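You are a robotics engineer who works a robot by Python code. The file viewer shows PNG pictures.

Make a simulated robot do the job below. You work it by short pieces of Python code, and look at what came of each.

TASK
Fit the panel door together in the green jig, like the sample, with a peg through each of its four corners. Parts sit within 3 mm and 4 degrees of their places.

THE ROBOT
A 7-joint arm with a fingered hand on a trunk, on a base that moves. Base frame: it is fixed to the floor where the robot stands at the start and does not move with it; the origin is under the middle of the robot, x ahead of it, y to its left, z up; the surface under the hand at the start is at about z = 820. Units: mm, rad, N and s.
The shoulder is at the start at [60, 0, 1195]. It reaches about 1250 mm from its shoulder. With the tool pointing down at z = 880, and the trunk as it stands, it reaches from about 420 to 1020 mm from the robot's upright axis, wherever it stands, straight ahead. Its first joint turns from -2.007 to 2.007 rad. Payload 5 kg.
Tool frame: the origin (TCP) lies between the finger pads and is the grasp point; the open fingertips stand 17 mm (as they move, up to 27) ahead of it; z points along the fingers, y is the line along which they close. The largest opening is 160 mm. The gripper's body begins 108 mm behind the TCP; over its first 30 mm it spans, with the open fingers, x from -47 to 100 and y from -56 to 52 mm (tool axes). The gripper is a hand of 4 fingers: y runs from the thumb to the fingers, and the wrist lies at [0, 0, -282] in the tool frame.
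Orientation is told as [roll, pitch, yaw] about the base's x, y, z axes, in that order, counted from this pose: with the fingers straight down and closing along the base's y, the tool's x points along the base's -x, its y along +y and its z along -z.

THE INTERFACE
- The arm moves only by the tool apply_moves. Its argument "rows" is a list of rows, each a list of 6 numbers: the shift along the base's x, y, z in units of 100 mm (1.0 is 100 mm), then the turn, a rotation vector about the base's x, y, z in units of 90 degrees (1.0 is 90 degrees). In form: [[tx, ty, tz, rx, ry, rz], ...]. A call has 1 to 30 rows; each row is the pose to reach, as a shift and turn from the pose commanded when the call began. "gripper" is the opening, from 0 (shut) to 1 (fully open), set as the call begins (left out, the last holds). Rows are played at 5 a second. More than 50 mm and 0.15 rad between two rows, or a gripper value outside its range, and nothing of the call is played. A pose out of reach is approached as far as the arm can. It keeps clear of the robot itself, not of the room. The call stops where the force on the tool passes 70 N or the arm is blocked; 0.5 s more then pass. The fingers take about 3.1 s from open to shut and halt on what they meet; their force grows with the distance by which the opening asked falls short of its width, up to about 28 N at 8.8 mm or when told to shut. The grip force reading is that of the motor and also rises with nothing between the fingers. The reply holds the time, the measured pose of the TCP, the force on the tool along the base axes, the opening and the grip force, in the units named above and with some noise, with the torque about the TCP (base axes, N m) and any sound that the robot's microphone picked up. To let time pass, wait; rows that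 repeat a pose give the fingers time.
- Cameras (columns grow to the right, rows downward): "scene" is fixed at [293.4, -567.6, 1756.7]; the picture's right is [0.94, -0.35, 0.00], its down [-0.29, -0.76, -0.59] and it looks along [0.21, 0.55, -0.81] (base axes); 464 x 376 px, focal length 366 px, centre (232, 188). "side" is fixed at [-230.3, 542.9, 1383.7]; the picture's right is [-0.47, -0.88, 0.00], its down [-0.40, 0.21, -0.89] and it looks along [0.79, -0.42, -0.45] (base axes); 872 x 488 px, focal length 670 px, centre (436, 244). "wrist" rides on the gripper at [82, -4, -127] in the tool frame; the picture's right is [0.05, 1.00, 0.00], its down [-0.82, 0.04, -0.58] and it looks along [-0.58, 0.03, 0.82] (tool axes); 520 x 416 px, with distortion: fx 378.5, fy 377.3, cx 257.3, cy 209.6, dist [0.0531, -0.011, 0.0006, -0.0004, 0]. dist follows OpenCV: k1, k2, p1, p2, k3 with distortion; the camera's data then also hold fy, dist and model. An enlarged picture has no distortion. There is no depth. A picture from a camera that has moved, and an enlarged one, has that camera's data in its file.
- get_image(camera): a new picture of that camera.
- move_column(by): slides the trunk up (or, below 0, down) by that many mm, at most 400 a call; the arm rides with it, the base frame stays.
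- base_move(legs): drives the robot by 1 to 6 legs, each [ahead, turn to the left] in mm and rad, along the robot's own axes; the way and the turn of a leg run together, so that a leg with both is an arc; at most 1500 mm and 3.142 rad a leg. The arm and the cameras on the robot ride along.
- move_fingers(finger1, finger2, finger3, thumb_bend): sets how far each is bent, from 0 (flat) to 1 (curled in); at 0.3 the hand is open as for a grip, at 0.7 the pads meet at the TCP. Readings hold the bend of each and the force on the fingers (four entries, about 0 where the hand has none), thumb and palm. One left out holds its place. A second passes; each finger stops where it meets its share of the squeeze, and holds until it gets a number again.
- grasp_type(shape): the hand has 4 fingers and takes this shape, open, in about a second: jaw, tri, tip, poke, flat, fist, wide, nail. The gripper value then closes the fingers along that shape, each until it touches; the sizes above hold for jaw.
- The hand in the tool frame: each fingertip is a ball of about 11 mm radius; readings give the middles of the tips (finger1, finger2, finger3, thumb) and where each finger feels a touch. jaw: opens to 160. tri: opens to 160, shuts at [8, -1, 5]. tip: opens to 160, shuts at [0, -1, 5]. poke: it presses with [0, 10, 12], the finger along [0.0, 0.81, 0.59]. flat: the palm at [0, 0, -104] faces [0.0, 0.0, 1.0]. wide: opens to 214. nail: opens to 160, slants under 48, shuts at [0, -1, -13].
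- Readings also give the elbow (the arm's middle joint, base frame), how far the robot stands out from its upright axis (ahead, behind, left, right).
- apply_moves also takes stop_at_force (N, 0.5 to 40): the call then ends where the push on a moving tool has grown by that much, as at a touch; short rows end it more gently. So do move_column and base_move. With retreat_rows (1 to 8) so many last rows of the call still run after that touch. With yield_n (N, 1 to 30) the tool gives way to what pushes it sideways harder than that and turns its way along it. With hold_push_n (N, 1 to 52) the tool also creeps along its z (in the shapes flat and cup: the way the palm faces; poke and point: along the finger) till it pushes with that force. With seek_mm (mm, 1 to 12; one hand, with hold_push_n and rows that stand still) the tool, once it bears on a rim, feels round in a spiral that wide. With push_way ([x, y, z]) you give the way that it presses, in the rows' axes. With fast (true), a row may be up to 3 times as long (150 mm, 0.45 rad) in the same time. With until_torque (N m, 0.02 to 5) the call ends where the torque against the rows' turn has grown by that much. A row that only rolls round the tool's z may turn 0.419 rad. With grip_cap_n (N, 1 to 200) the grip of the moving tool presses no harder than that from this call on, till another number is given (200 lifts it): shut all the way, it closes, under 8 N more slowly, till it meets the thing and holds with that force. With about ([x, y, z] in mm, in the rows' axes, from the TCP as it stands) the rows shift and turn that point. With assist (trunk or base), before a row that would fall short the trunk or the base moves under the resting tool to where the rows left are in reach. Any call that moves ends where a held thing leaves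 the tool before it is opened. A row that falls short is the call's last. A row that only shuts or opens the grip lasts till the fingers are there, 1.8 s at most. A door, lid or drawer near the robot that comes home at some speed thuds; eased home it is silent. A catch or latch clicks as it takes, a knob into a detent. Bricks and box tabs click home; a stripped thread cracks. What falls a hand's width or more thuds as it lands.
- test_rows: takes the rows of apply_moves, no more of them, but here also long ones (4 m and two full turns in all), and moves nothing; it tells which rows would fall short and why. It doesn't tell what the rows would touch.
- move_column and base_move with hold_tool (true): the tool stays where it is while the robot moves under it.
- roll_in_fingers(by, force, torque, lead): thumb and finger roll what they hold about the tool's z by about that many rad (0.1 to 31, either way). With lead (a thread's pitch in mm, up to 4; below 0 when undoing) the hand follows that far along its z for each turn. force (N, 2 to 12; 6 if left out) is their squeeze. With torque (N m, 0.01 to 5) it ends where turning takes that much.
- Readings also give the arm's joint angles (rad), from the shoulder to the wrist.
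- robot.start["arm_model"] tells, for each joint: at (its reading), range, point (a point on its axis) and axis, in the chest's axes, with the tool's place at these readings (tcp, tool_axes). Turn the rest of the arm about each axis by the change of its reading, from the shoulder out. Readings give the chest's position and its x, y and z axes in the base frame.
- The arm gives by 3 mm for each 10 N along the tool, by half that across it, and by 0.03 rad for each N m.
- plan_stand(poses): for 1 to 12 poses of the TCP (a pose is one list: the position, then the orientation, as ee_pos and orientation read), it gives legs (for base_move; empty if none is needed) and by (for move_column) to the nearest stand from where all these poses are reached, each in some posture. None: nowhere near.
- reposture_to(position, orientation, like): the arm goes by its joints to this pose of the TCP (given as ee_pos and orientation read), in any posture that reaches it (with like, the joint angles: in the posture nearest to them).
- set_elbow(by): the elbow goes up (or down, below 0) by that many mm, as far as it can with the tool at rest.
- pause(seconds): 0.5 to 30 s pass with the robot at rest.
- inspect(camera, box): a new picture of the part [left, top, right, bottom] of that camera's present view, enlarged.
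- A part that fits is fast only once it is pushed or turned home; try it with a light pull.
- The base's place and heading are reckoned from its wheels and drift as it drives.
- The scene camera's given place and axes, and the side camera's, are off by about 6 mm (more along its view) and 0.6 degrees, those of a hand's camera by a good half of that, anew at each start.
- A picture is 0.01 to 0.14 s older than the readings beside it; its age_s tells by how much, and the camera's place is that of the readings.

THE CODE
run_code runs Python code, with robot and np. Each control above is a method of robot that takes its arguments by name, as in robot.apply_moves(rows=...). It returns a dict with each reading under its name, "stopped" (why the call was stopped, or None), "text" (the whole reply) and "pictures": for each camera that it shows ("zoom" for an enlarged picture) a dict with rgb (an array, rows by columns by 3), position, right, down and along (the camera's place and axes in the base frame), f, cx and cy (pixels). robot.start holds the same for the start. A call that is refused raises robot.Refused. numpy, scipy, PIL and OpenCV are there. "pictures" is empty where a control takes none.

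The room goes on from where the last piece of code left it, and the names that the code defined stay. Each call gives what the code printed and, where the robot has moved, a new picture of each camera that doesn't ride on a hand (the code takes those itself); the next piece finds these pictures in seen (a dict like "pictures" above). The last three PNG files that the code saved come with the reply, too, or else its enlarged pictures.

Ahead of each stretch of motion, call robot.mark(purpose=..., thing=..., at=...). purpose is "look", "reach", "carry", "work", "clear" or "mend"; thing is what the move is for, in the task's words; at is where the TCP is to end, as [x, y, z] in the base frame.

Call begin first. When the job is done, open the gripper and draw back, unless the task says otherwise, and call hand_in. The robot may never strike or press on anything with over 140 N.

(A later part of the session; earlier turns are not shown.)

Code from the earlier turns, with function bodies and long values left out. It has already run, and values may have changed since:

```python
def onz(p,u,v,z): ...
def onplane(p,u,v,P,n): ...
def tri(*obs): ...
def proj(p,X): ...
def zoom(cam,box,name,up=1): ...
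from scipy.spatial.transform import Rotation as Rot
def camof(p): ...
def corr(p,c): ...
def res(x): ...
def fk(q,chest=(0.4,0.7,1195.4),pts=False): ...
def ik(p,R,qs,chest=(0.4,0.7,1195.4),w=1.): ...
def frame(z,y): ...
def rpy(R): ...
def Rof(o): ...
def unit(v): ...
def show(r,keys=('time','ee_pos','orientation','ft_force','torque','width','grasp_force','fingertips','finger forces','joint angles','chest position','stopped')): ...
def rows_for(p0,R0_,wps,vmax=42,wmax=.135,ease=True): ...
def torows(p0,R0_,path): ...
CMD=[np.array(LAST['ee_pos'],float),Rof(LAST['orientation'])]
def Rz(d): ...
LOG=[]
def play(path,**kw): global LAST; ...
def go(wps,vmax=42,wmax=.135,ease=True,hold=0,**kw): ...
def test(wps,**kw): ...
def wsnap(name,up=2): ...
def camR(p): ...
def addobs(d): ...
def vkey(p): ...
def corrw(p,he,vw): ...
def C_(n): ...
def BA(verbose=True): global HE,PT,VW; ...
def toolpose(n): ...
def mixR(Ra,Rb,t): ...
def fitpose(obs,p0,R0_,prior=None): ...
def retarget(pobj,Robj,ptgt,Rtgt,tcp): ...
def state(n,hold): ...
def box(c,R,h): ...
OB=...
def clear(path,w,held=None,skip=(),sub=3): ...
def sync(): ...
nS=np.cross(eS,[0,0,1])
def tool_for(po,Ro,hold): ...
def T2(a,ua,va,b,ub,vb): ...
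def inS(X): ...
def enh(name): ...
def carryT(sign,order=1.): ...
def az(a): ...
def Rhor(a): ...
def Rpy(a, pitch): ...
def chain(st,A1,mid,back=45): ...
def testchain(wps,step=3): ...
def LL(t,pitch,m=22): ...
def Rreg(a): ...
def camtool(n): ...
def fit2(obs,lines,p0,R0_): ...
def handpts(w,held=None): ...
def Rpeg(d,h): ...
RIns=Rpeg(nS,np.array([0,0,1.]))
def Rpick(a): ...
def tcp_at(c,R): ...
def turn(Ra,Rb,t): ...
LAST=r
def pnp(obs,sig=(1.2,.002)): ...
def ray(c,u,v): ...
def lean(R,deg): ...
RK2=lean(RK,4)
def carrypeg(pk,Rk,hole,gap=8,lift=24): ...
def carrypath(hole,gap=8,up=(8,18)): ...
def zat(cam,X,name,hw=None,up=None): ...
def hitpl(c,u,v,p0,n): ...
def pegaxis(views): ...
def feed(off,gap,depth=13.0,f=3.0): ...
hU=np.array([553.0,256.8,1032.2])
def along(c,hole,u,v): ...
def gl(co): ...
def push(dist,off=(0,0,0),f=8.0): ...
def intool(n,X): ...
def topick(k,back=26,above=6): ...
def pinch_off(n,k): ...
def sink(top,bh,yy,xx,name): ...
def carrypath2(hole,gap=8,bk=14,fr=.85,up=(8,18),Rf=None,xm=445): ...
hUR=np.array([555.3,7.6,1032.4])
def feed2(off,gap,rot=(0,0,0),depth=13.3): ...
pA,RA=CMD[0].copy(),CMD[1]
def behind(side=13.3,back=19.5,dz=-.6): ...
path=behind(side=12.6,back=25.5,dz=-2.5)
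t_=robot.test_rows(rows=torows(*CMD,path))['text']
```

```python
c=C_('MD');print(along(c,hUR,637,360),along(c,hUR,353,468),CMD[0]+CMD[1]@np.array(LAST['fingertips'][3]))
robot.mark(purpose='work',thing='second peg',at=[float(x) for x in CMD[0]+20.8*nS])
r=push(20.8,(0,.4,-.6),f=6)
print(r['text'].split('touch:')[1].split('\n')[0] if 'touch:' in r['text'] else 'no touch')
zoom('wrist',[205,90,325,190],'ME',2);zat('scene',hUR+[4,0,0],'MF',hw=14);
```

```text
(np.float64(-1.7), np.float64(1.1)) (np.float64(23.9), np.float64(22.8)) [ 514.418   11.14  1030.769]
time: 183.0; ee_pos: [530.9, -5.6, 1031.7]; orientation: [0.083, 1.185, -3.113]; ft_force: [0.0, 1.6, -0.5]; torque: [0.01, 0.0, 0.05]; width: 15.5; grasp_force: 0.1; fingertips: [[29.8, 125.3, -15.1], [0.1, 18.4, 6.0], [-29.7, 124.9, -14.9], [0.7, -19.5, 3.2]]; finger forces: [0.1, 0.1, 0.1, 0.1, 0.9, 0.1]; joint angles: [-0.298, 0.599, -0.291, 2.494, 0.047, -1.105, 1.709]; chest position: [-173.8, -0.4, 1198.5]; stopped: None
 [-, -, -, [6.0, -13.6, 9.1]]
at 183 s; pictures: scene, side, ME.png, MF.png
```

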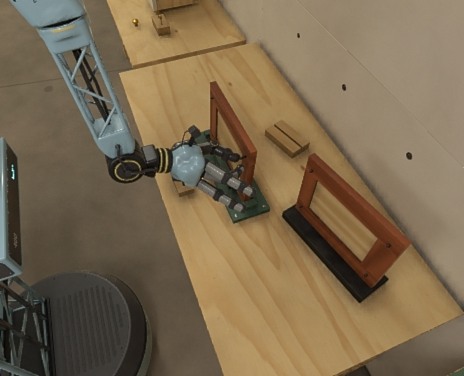

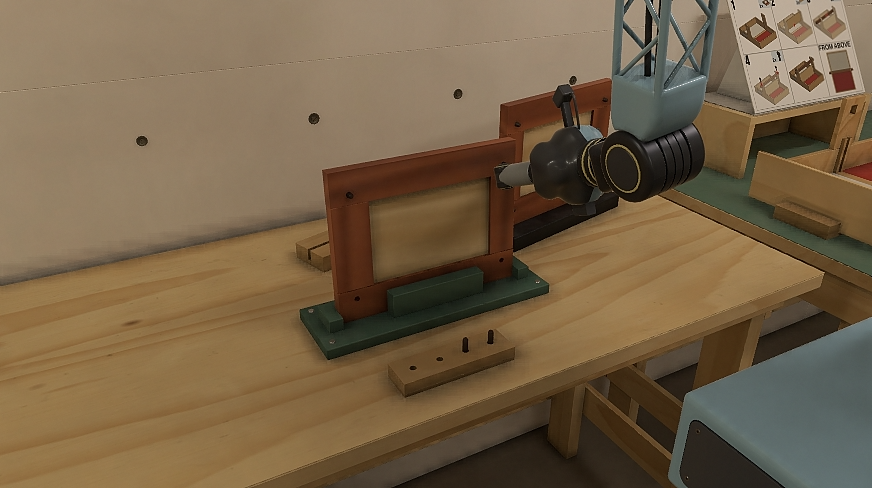

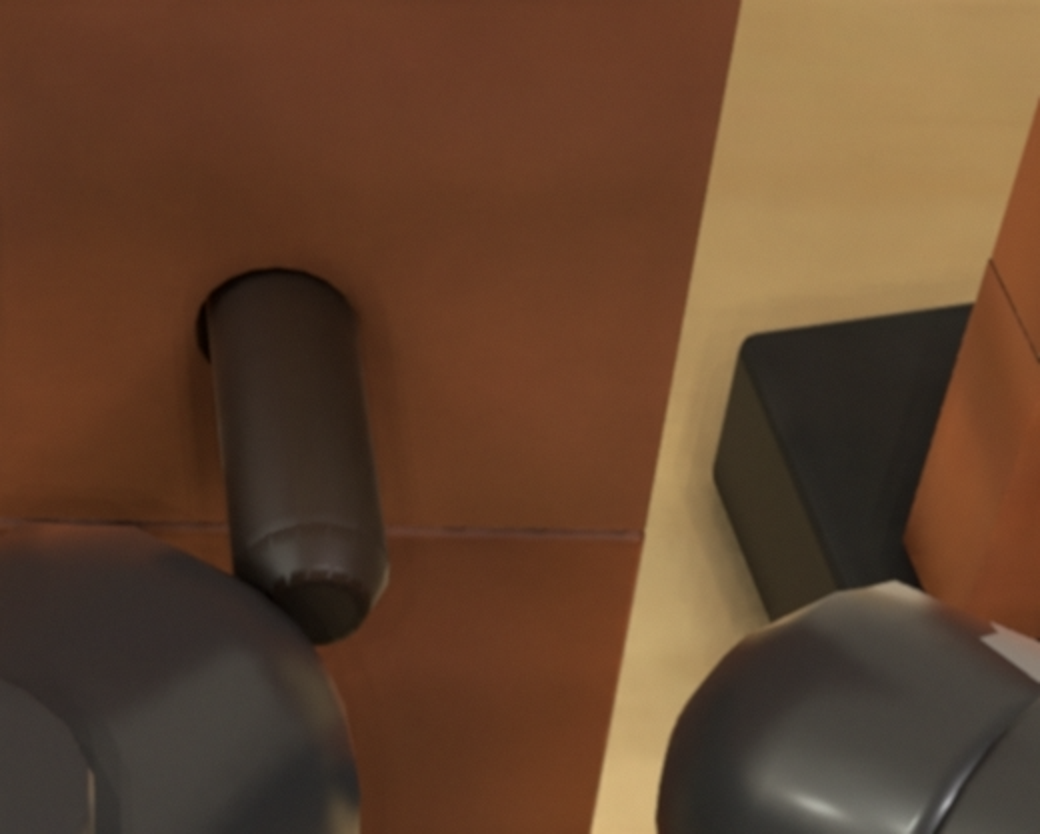

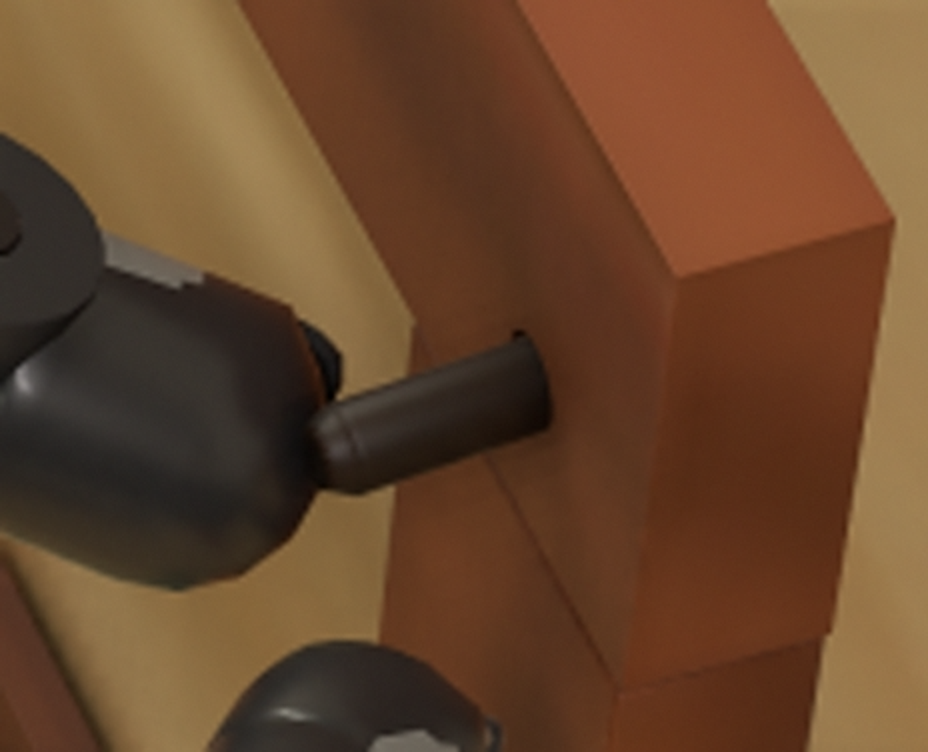

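```python
pA,RA=CMD[0].copy(),CMD[1]
path=[(pA+np.array(o),RA) for o in ([-3,0,0],[-7,-.3,.3],[-11,-1.5,.9],[-13.5,-3.4,1.3])]
robot.mark(purpose='mend',thing='second peg',at=[float(x) for x in path[-1][0]])
r=play(path);print(CMD[0])
zoom('wrist',[185,90,305,190],'MG',2);zat('scene',hUR+[-4,0,0],'MH',hw=14);
```

```text
time: 184.3; ee_pos: [519.1, -11.3, 1032.7]; orientation: [0.085, 1.185, -3.112]; ft_force: [0.1, -0.2, 0.9]; torque: [0.03, 0.01, 0.01]; width: 15.0; grasp_force: 0.0; fingertips: [[29.8, 125.3, -15.1], [0.1, 18.4, 6.0], [-29.7, 124.9, -14.9], [0.7, -19.5, 3.2]]; finger forces: [0.0, 0.0, 0.0, 0.0, 0.0, 0.0]; joint angles: [-0.305, 0.595, -0.309, 2.525, 0.035, -1.131, 1.719]; chest position: [-174.7, 0.1, 1200.7]; stopped: None
[ 516.462  -10.099 1034.222]
at 184 s; pictures: scene, side, MG.png, MH.png
```

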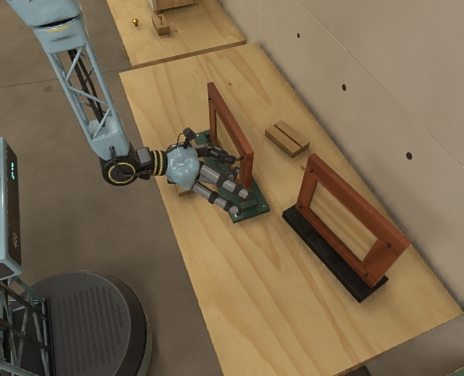

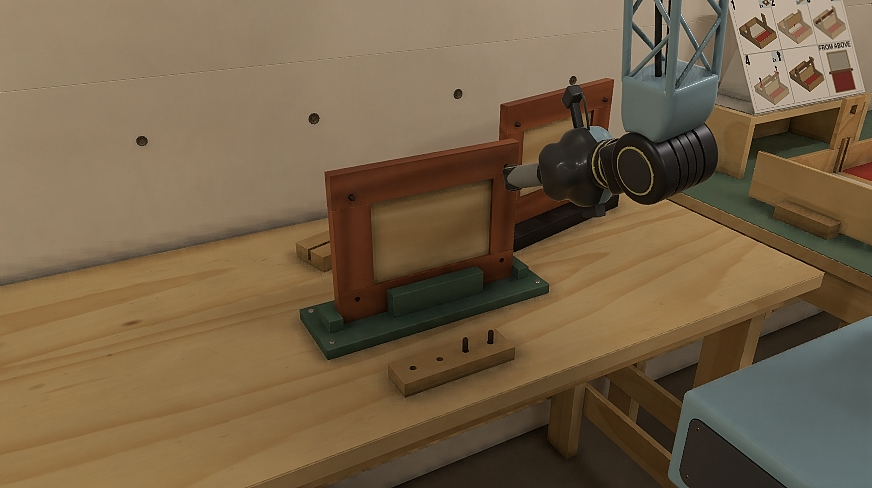

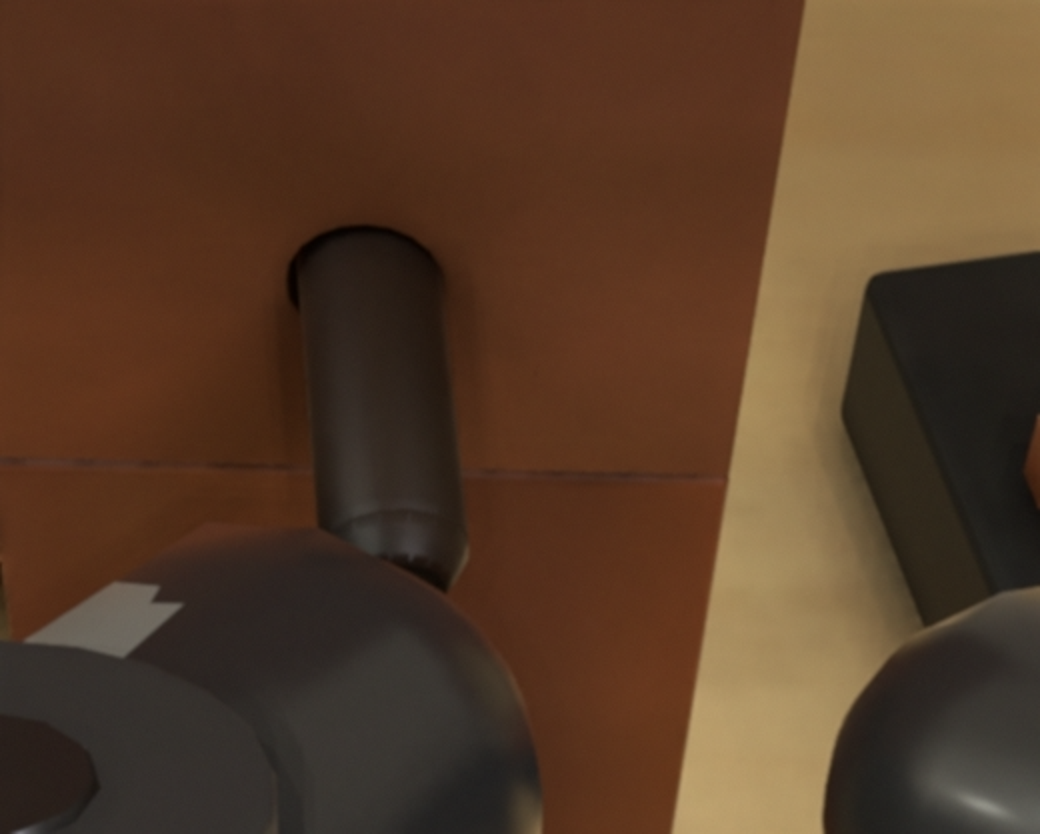

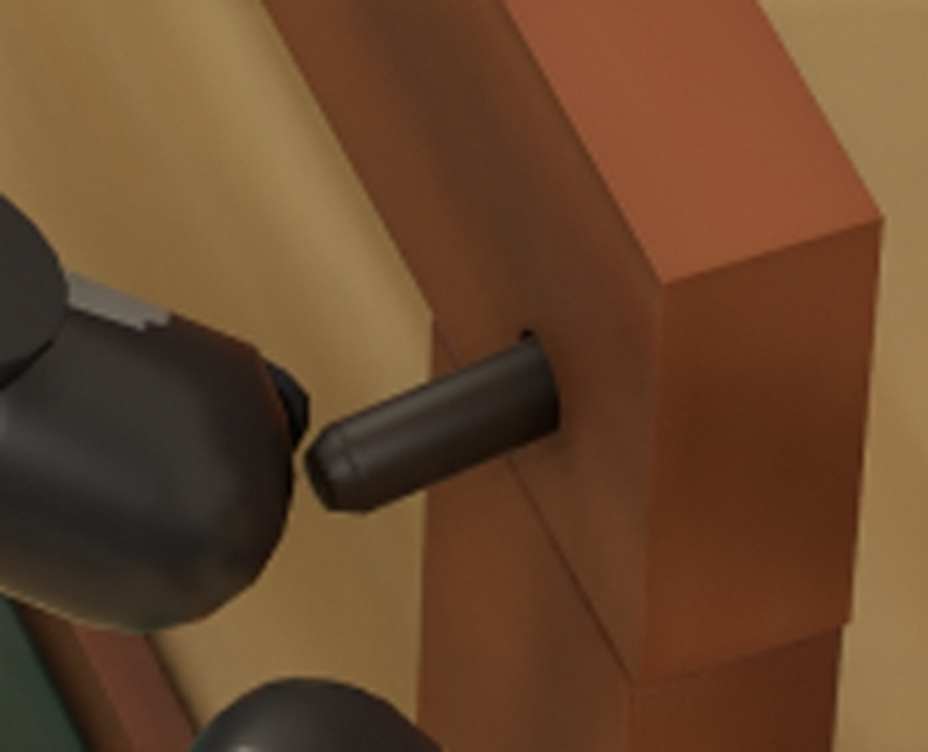

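```python
RV=Rot.from_rotvec([0,0,np.radians(4)]).as_matrix()@Rot.from_rotvec([0,np.radians(-7),0]).as_matrix()@RIns
vp=np.array([0,.6,5.0]);hUR=np.array([556.6,6.9,1032.5])
def vpose(hole,dist,R,dz=0):return (np.array(hole)-dist*nS+[0,0,dz]-R@vp,R)
pA,RA=CMD[0].copy(),CMD[1]
e=vpose(hUR,33.5,RV,.2)
v0=pA+RA@vp;v1=e[0]+RV@vp
path=[(v0+(v1-v0)*w+[-1.5*np.sin(np.pi*w),0,0]-mixR(RA,RV,w)@vp,mixR(RA,RV,w)) for w in (.45,.8,1)]
path2=[vpose(hUR,d,RV,z) for d,z in ((30,.2),(26.5,.3),(23.5,.4),(20.5,.5),(17.5,.5),(15,.6))]
print(v0,v1,robot.test_rows(rows=torows(*CMD,path+path2))['text'][:200])
robot.mark(purpose='work',thing='second peg',at=[float(x) for x in path2[-1][0]])
r=play(path+path2,gripper=0,grip_cap_n=5,stop_at_force=5);print(CMD[0],r['text'])
zoom('wrist',[205,100,325,200],'MI',2);zat('scene',hUR+[-4,0,0],'MJ',hw=14);
```

```text
[ 521.065  -10.967 1032.372] [ 523.103    6.473 1032.7  ] every row is in reach
fingertips at the last pose, as now bent (base frame): [[530.0, -118.0, 1070.0], [542.0, -11.0, 1033.0], [515.0, -118.0, 1012.0], [540.0, 27.0, 1033.0]]
time: 186.7; ee_pos: [536.4, 6.1, 1035.0]; orientation: [0.099, 1.308, -3.038]; ft_force: [-0.1, -0.6, -0.2]; torque: [0.03, 0.03, 0.01]; width: 0.1; grasp_force: 4.9; fingertips: [[29.4, 99.7, 1.9], [0.2, 8.7, 6.5], [-29.7, 99.7, 1.3], [0.1, -10.3, 3.6]]; finger forces: [0.1, 0.1, 0.0, 0.0, 0.0, 0.0]; joint angles: [-0.291, 0.681, -0.286, 2.494, 0.016, -1.316, 1.73]; chest position: [-174.9, -0.3, 1200.6]; stopped: None
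[ 536.766    7.305 1034.376] time: 186.7
ee_pos: [536.4, 6.1, 1035.0]
orientation: [0.099, 1.308, -3.038]
ft_force: [-0.1, -0.6, -0.2]
torque: [0.03, 0.03, 0.01]
width: 0.1
grasp_force: 4.9
shape: tip
bend: [0.23, 0.7, 0.23, 0.7]
finger forces: [0.1, 0.1, 0.0, 0.0, 0.0, 0.0]
fingertips: [[29.4, 99.7, 1.9], [0.2, 8.7, 6.5], [-29.7, 99.7, 1.3], [0.1, -10.3, 3.6]]
joint angles: [-0.291, 0.681, -0.286, 2.494, 0.016, -1.316, 1.73]
elbow: [222.0, 86.8, 1560.8]
joints allow a turn about the tool's z of: [3.142, -4.014]
trunk travel left (down, up): [-554.0, 436.0]
robot x, y, heading: [-173.0, -4.3, -0.005]
stands out: [736.0, 310.0, 350.0, 350.0]
chest position: [-174.9, -0.3, 1200.6]
chest axes: [[1.0, -0.0031, 0.0], [0.0031, 1.0, -0.0001], [0.0, 0.0001, 1.0]]
at 187 s; pictures: scene, side, MI.png, MJ.png
```

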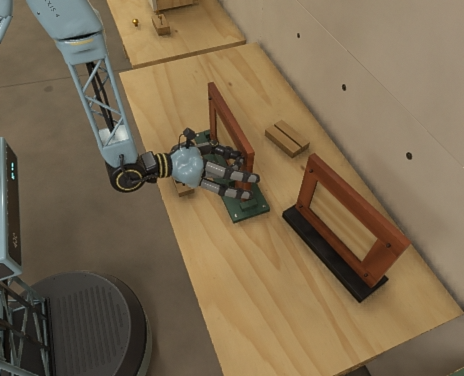

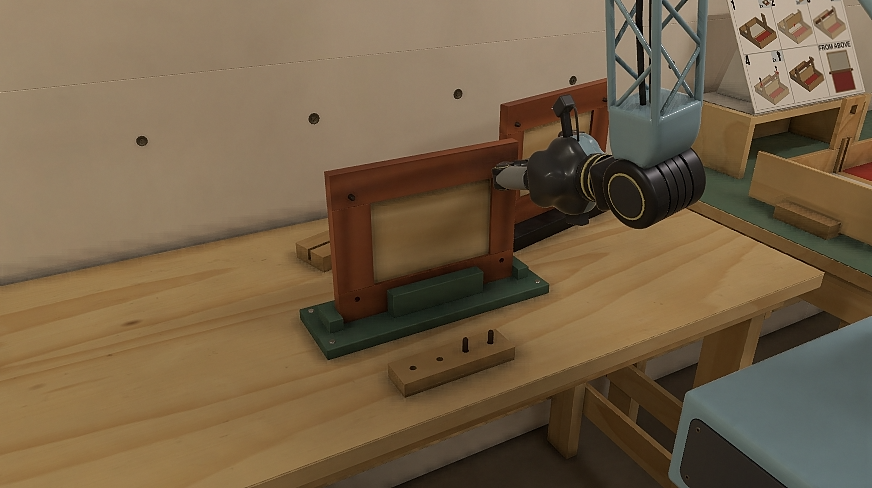

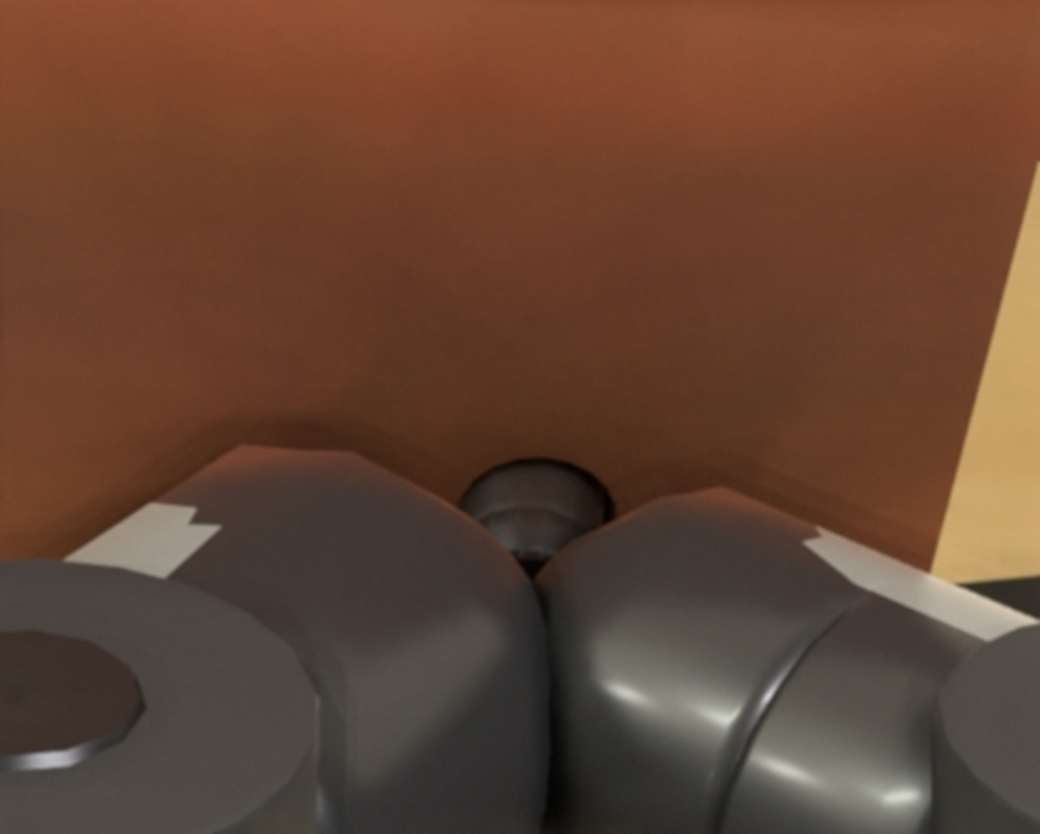

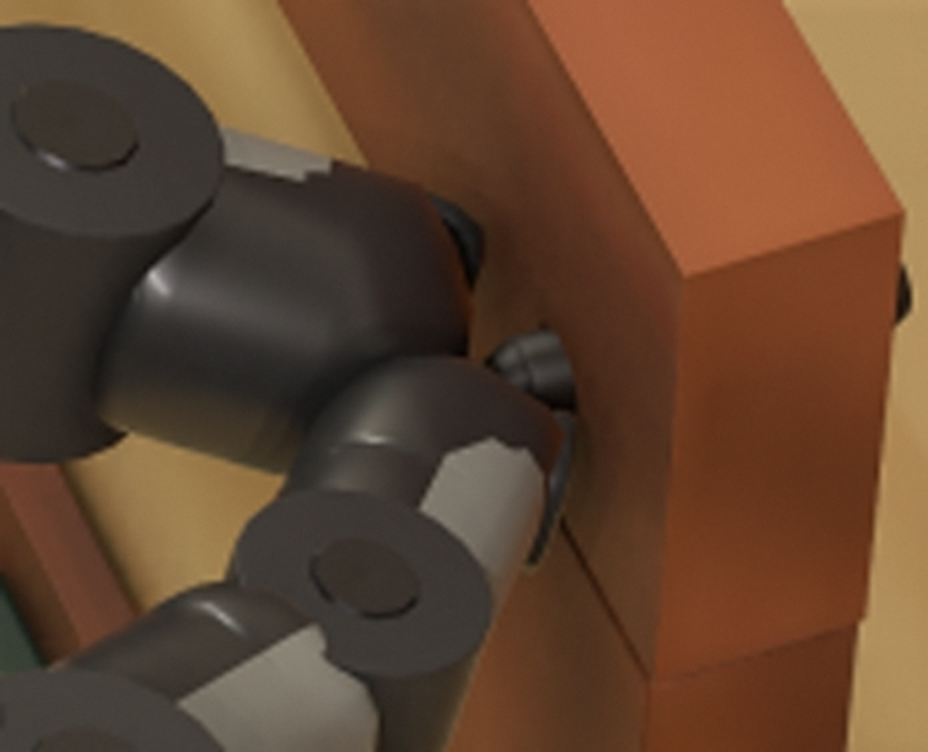

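```python
c=C_('MJ')
print(along(c,hUR,558,372),along(c,hUR,492,387))
ss=np.arange(-45,45,.05);P_=np.array([proj(c,hUR-s*nS) for s in ss])
for u,v in((903,293),(558,372),(492,387)):
    e=np.abs(P_[:,0]-u);print(ss[e.argmin()],P_[e.argmin()])
print(onz(c,684,276,1067),onz(c,904,211,1067))
zat('scene',hUR+[9,0,0],'MK',hw=11);
```

```text
(np.float64(-1.75), np.float64(4.0)) (np.float64(4.0), np.float64(8.6))
-32.45000000000071 [903.009 272.486]
-1.6500000000024642 [558.26  376.079]
4.199999999997203 [492.217 395.924]
[ 558.978  -14.399 1067.   ] [ 577.788  -14.238 1067.   ]
at 187 s; pictures: MK.png
```

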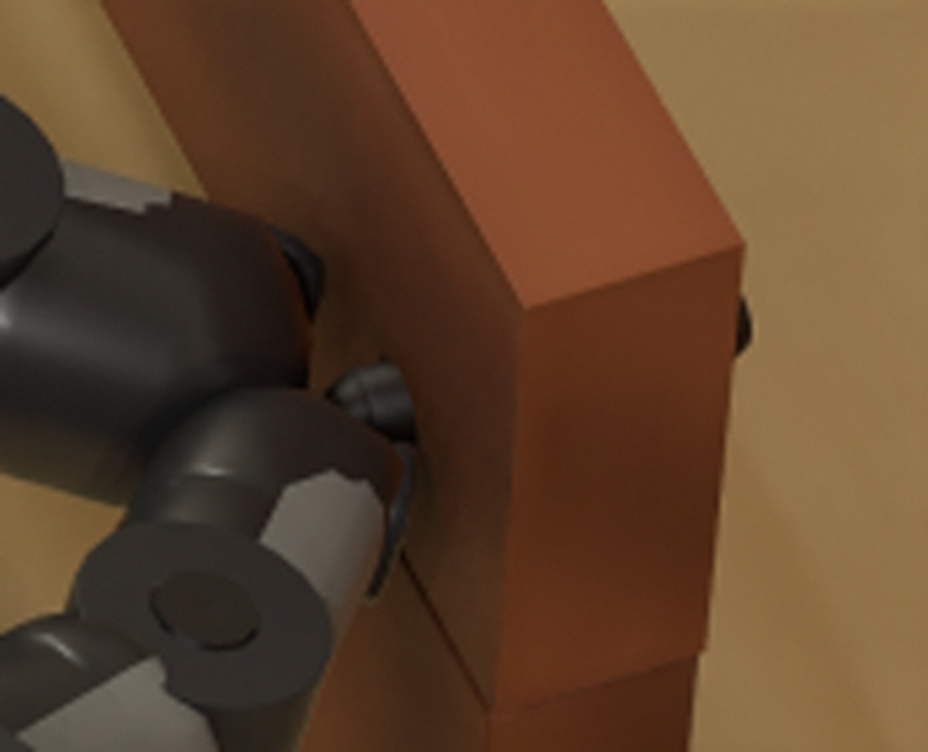

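```python
Rd=OB['top'][1]
OB['stubUR']=(hUR+12.5*nS,Rd,np.array([18,4,4.]));OB['stubUL']=(hU+10.5*nS,Rd,np.array([18,4,4.]))
thb=np.array([0,-40.5,4.2])
Tth=hUR+(30.6+12.9+4.5)*nS
pB=Tth-RK2@thb
pA,RA=CMD[0].copy(),CMD[1]
wp=[(pA-14*nS+[0,0,4],mixR(RA,RK2,.08)),(np.array([520,0,1085.]),mixR(RA,RK2,.5)),(np.array([553,-10,1112.]),mixR(RA,RK2,.88)),(pB+[2,0,48],RK2),(pB,RK2)]
path=rows_for(pA,RA,wp,vmax=32,wmax=.135);print(len(path),pB)
clear(path[:3],5);print();clear(path,56)
print(robot.test_rows(rows=torows(*CMD,path))['text'][:300])
```

```text
17 [ 570.973  -15.099 1036.514]
   panel (11.4, 1, [0.0, -20.0, 14.0]) [11.4, 18.6, 24.4]
   railB (3.7, 1, [0.0, -20.0, 14.0]) [3.7, 10.7, 14.8]
   top (3.5, 1, [0.0, -20.0, 14.0]) [3.5, 10.5, 14.6]
   stubUR (2.8, 1, [0.0, 12.0, 6.0]) [2.8, 9.9, 15.5]

   panel (10.9, 1, [0.0, -46.0, 14.0]) [10.9, 17.7, 23.0, 27.1, 33.1, 40.3, 47.6, 53.9, 59.0, 63.8, 68.5, 72.4, 75.2, 72.1, 58.4, 37.5, 28.8]
   railB (11.6, 1, [0.0, 38.0, 6.0]) [11.6, 18.8, 19.5, 18.2, 18.4, 21.0, 24.8, 29.2, 33.3, 37.8, 42.5, 46.3, 48.6, 45.2, 26.8, 14.0, 14.4]
   top (3.2, 1, [0.0, -46.0, 14.0]) [3.2, 9.2, 11.0, 9.5, 7.8, 6.5, 7.0, 10.8, 15.1, 20.0, 25.0, 28.9, 31.3, 30.3, 15.7, 13.4, 14.0]
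   stubUR (6.1, 17, [0.0, -40.0, 4.0]) [24.4, 28.3, 31.0, 31.4, 33.4, 37.2, 42.1, 46.8, 50.9, 55.1, 59.0, 61.8, 62.6, 54.2, 36.5, 12.6, 6.1]
every row is in reach
fingertips at the last pose, as now bent (base frame): [[500.0, -91.0, 1024.0], [561.0, -18.0, 1030.0], [470.0, -44.0, 1046.0], [578.0, -9.0, 1033.0]]
at 187 s; pictures: scene, side
```

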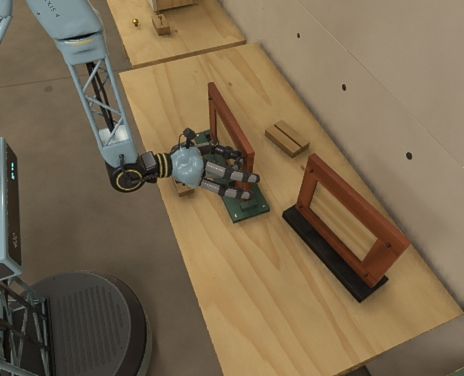

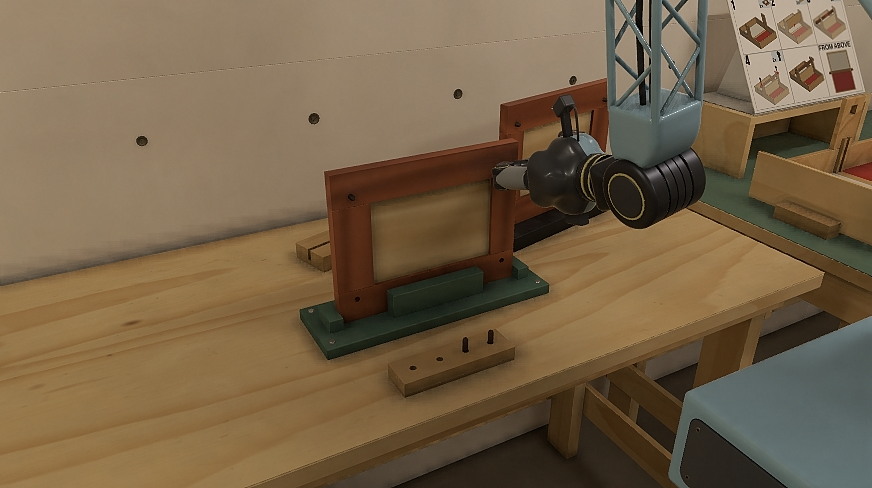

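```python
seen_=set()
for L_ in LOG:
    if 'fingertips' in L_ and 25<L_['width']<110:
        k=round(L_['width']/6)
        if k not in seen_:seen_.add(k);print(L_['width'],L_.get('shape'),L_['fingertips'][1],L_['fingertips'][3])
wp=[(pA-18*nS+[0,0,3],mixR(RA,RK2,.08)),(np.array([508,0,1088.]),mixR(RA,RK2,.5)),(np.array([551,-10,1114.]),mixR(RA,RK2,.88)),(pB+[2,0,48],RK2),(pB,RK2)]
path=rows_for(pA,RA,wp,vmax=32,wmax=.135);print(len(path),pB)
clear(path,56)
print(robot.test_rows(rows=torows(*CMD,path))['text'][:100])
```

```text
74.1 jaw [-0.1, 46.7, 5.9] [0.2, -50.3, 4.3]
67.6 jaw [-0.1, 44.5, 7.1] [0.6, -45.6, 4.1]
51.0 jaw [0.3, 36.5, 5.2] [0.4, -36.8, 3.9]
53.8 jaw [0.9, 37.1, 6.2] [0.0, -39.9, 4.1]
39.3 jaw [0.5, 29.9, 6.2] [-0.1, -32.3, 4.6]
26.0 jaw [0.2, 23.4, 5.7] [-0.6, -24.4, 2.6]
61.2 jaw [0.8, 40.0, 5.8] [0.9, -43.0, 4.0]
34.6 jaw [0.5, 28.1, 6.6] [0.9, -29.1, 4.2]
17 [ 570.973  -15.099 1036.514]
   panel (11.4, 1, [0.0, -46.0, 14.0]) [11.4, 20.1, 27.3, 32.2, 38.9, 46.5, 54.1, 60.4, 64.9, 68.3, 71.5, 74.7, 76.8, 73.0, 58.4, 37.4, 28.8]
   railB (12.1, 1, [0.0, 38.0, 6.0]) [12.1, 21.4, 25.6, 25.5, 26.3, 28.2, 32.0, 36.2, 39.3, 41.9, 45.1, 48.6, 50.4, 46.7, 26.8, 14.0, 14.4]
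   top (3.8, 1, [0.0, -46.0, 14.0]) [3.8, 12.0, 17.5, 18.3, 18.2, 17.7, 18.4, 21.0, 23.2, 24.8, 27.6, 31.2, 32.9, 31.1, 15.7, 13.4, 14.0]
   stubUR (6.1, 17, [0.0, -40.0, 4.0]) [24.6, 29.9, 34.0, 35.2, 38.0, 42.5, 47.8, 52.6, 55.7, 58.4, 61.5, 64.0, 64.6, 55.4, 36.5, 12.5, 6.1]
every row is in reach
fingertips at the last pose, as now bent (base frame): [[500.0, -91.0, 1024.0]
at 187 s; pictures: scene, side
```

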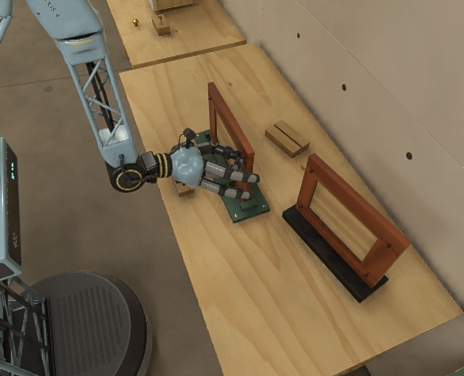

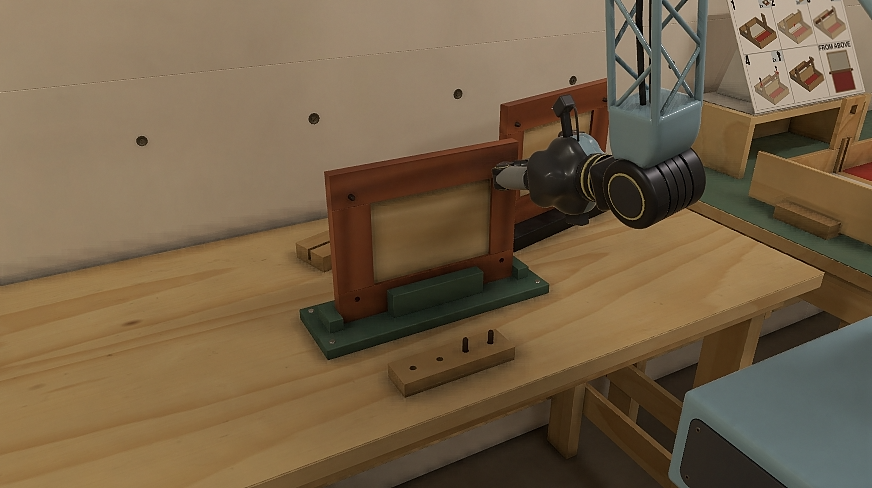

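```python
robot.mark(purpose='mend',thing='second peg',at=[float(x) for x in pB])
r=play(path,gripper=.35)
wsnap('N0');zat('scene',hUR+[12,0,0],'N1',hw=16);zat('side',hUR+[5,0,0],'N2',hw=35);
```

```text
time: 190.6; ee_pos: [569.3, -14.7, 1036.8]; orientation: [0.005, -0.385, 2.12]; ft_force: [-0.2, 0.3, -0.3]; torque: [-0.01, 0.03, 0.0]; width: 55.8; grasp_force: 0.1; fingertips: [[30.2, 124.8, -15.2], [-0.6, 38.4, 5.5], [-29.9, 124.6, -15.8], [-0.3, -41.6, 3.5]]; finger forces: [0.0, 0.0, 0.0, 0.0, 0.1, 0.0]; joint angles: [-0.094, 0.738, -0.347, 1.527, 0.536, 1.246, 2.128]; chest position: [-173.8, -1.4, 1199.1]; stopped: None
at 191 s; pictures: scene, side, N0.png, N1.png, N2.png
```

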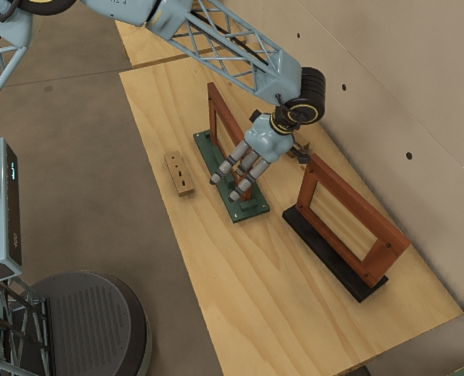

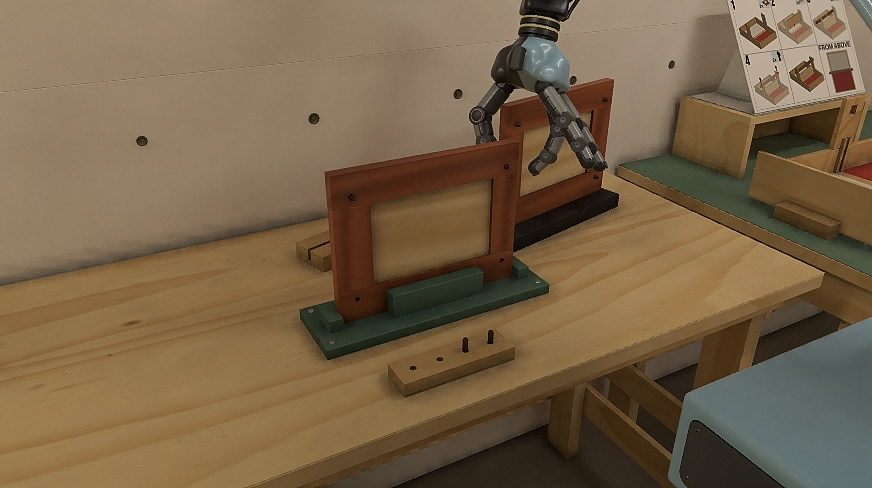

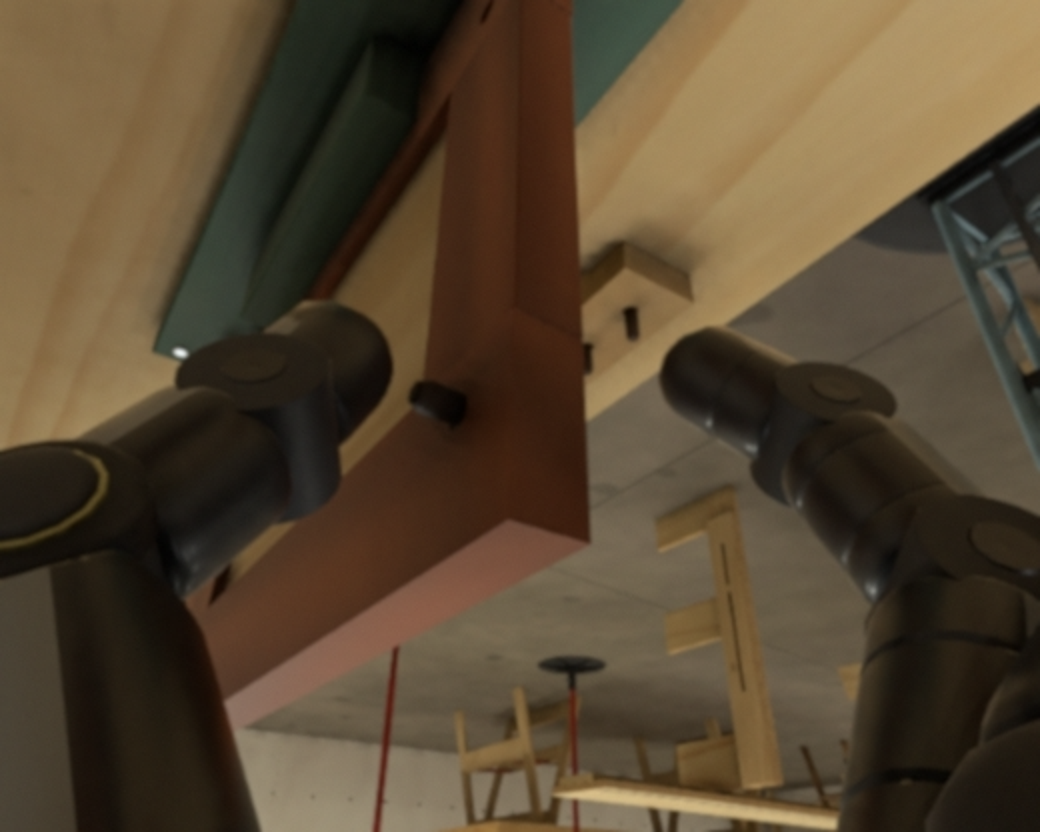

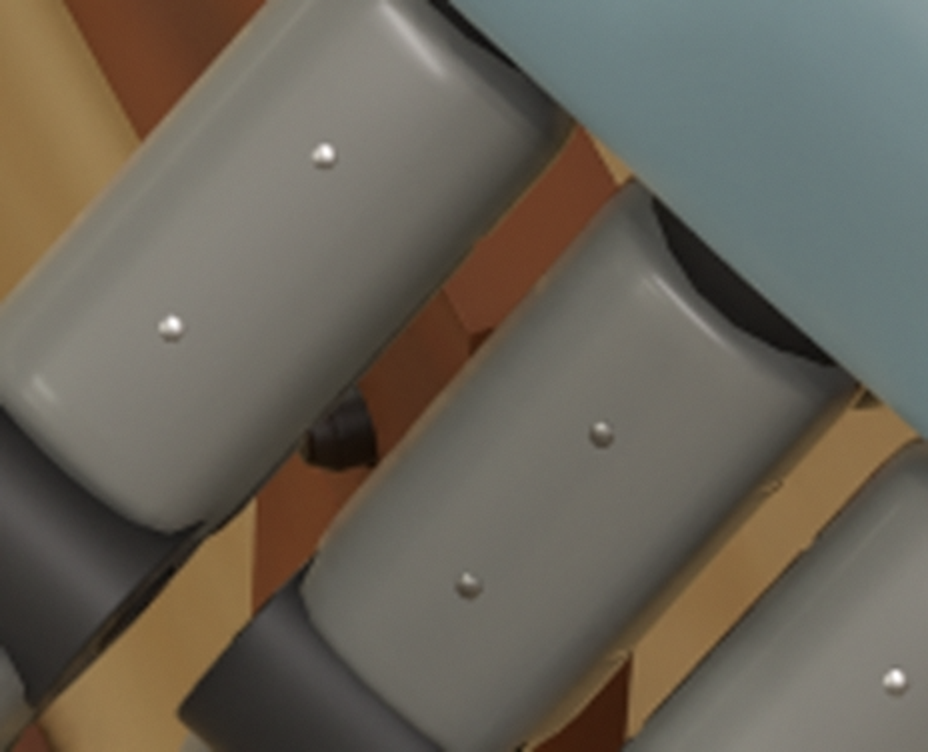

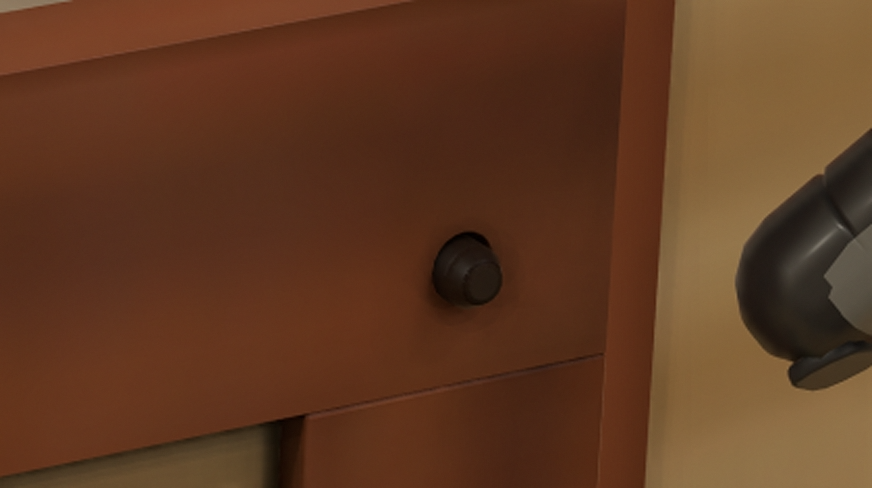

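```python
zoom('wrist',[150,145,310,285],'N3',2);zat('side',hU,'N4',hw=35);zat('scene',hU,'N5',hw=11);
```

```text
at 191 s; pictures: N3.png, N4.png, N5.png
```

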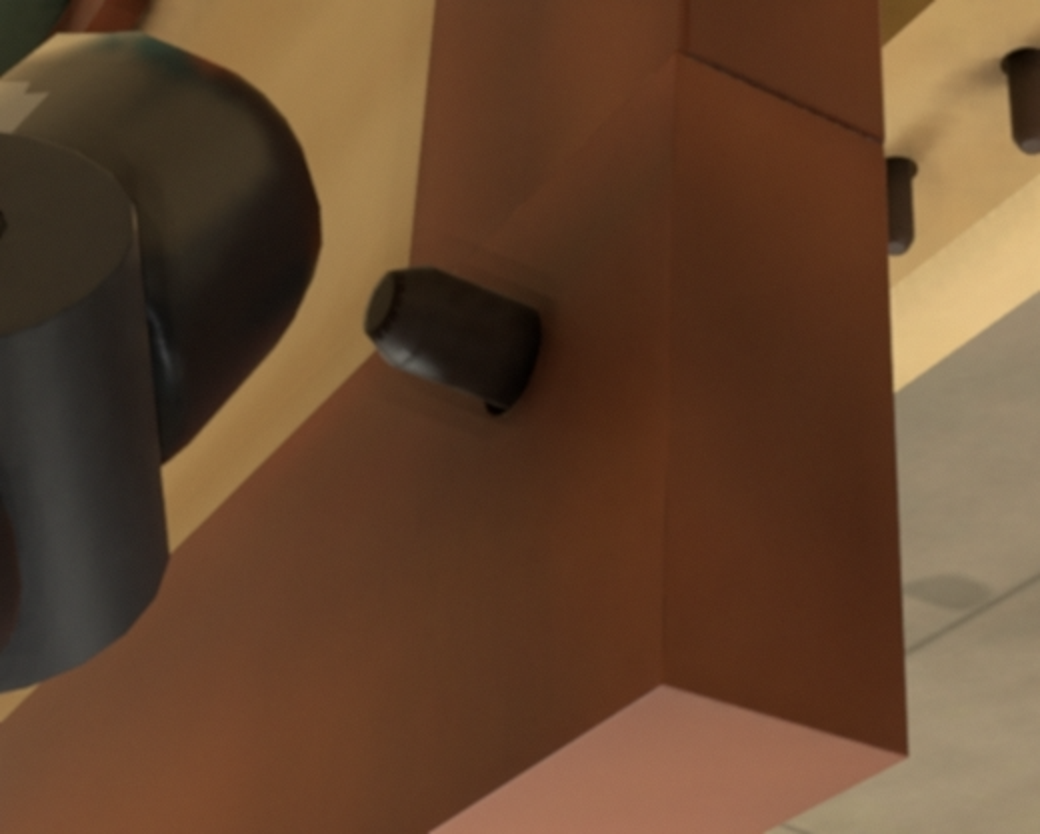

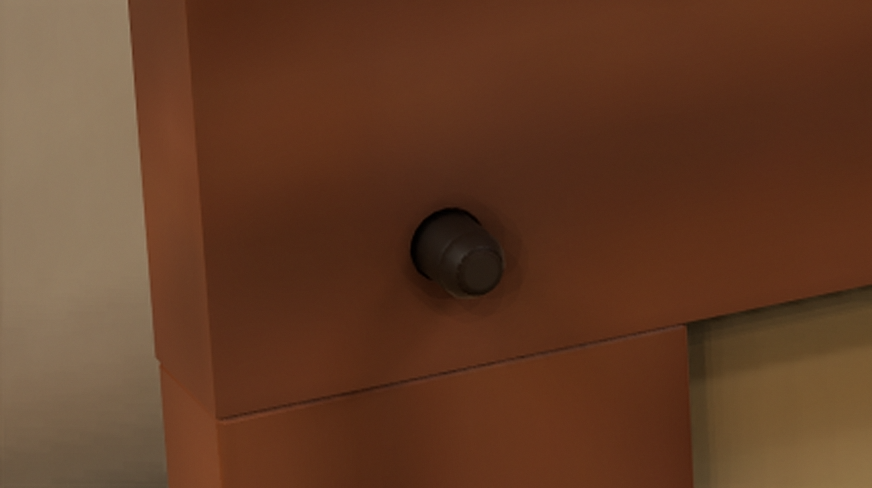

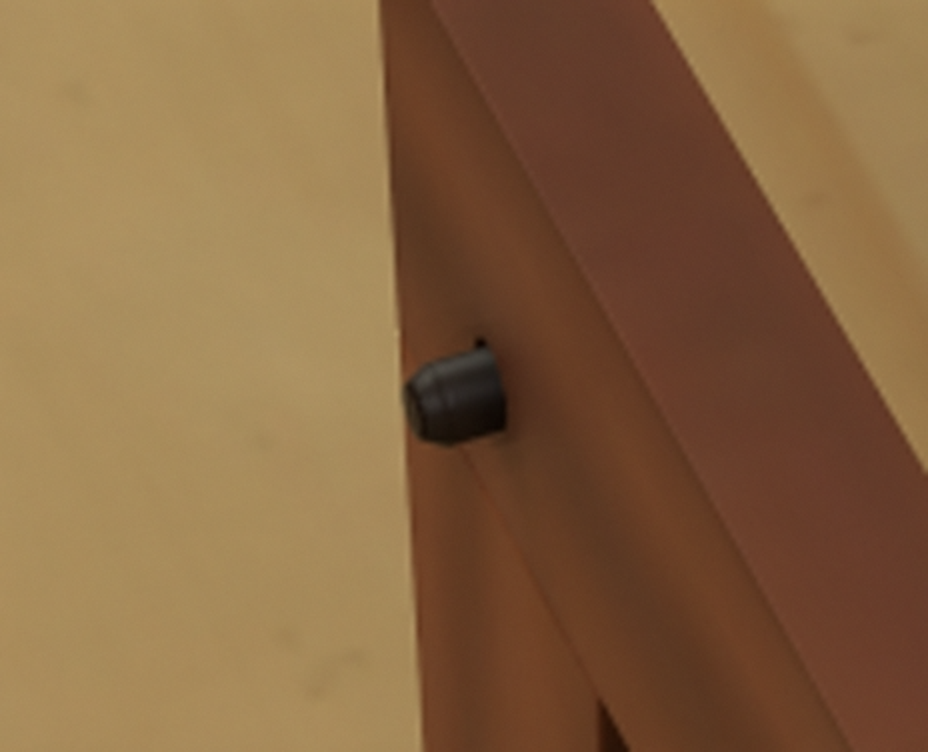

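```python
a,e1=T2('N4',446,246,'N5',491,385);b,e2=T2('N4',481,271,'N5',414,412);print('UL hole',a,'end',b,(a-b)@nS,e1,e2)
a,e1=T2('N2',462,268,'N1',362,425);b,e2=T2('N2',482,282,'N1',309,442);print('UR hole',a,'end',b,(a-b)@nS,e1,e2)
c=C_('N3')
c1_=onz(c,662,685,1067);c2_=onz(c,907,756,1067);print(c1_,c2_,np.linalg.norm(c1_-c2_))
hf=onz(c,513,361,1032.5);tf=onz(c,381,305,1032.1);print('far hole',hf,'tip',tf,(tf-hf)@nS)
tp_=intool('N3',tf);thb=np.array(LAST['fingertips'][3]);print(CMD[1]@(tp_-thb))
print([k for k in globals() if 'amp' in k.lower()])
sc_,sR,sh=OB['sample']
for i,(yy_,zz_) in enumerate(((125,-78),(-125,-78),(125,82),(-125,82))):print(sc_+sR@np.array([-9,yy_,zz_]))
X=sc_+sR@np.array([-12,125,82]);zat('side',X,'N6',hw=35);X=sc_+sR@np.array([-12,-125,82]);zat('side',X,'N7',hw=35);zat('scene',X,'N8',hw=14);
```

```text
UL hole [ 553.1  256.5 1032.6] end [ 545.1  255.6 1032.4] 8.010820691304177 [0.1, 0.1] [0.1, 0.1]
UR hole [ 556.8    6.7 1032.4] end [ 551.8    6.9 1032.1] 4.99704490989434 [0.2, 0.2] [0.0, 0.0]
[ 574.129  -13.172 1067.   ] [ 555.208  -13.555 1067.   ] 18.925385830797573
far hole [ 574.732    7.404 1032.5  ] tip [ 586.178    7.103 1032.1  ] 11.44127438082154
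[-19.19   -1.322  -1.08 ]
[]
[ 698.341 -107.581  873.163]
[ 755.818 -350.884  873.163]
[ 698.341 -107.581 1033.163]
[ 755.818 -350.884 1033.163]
at 191 s; pictures: N6.png, N7.png, N8.png
```

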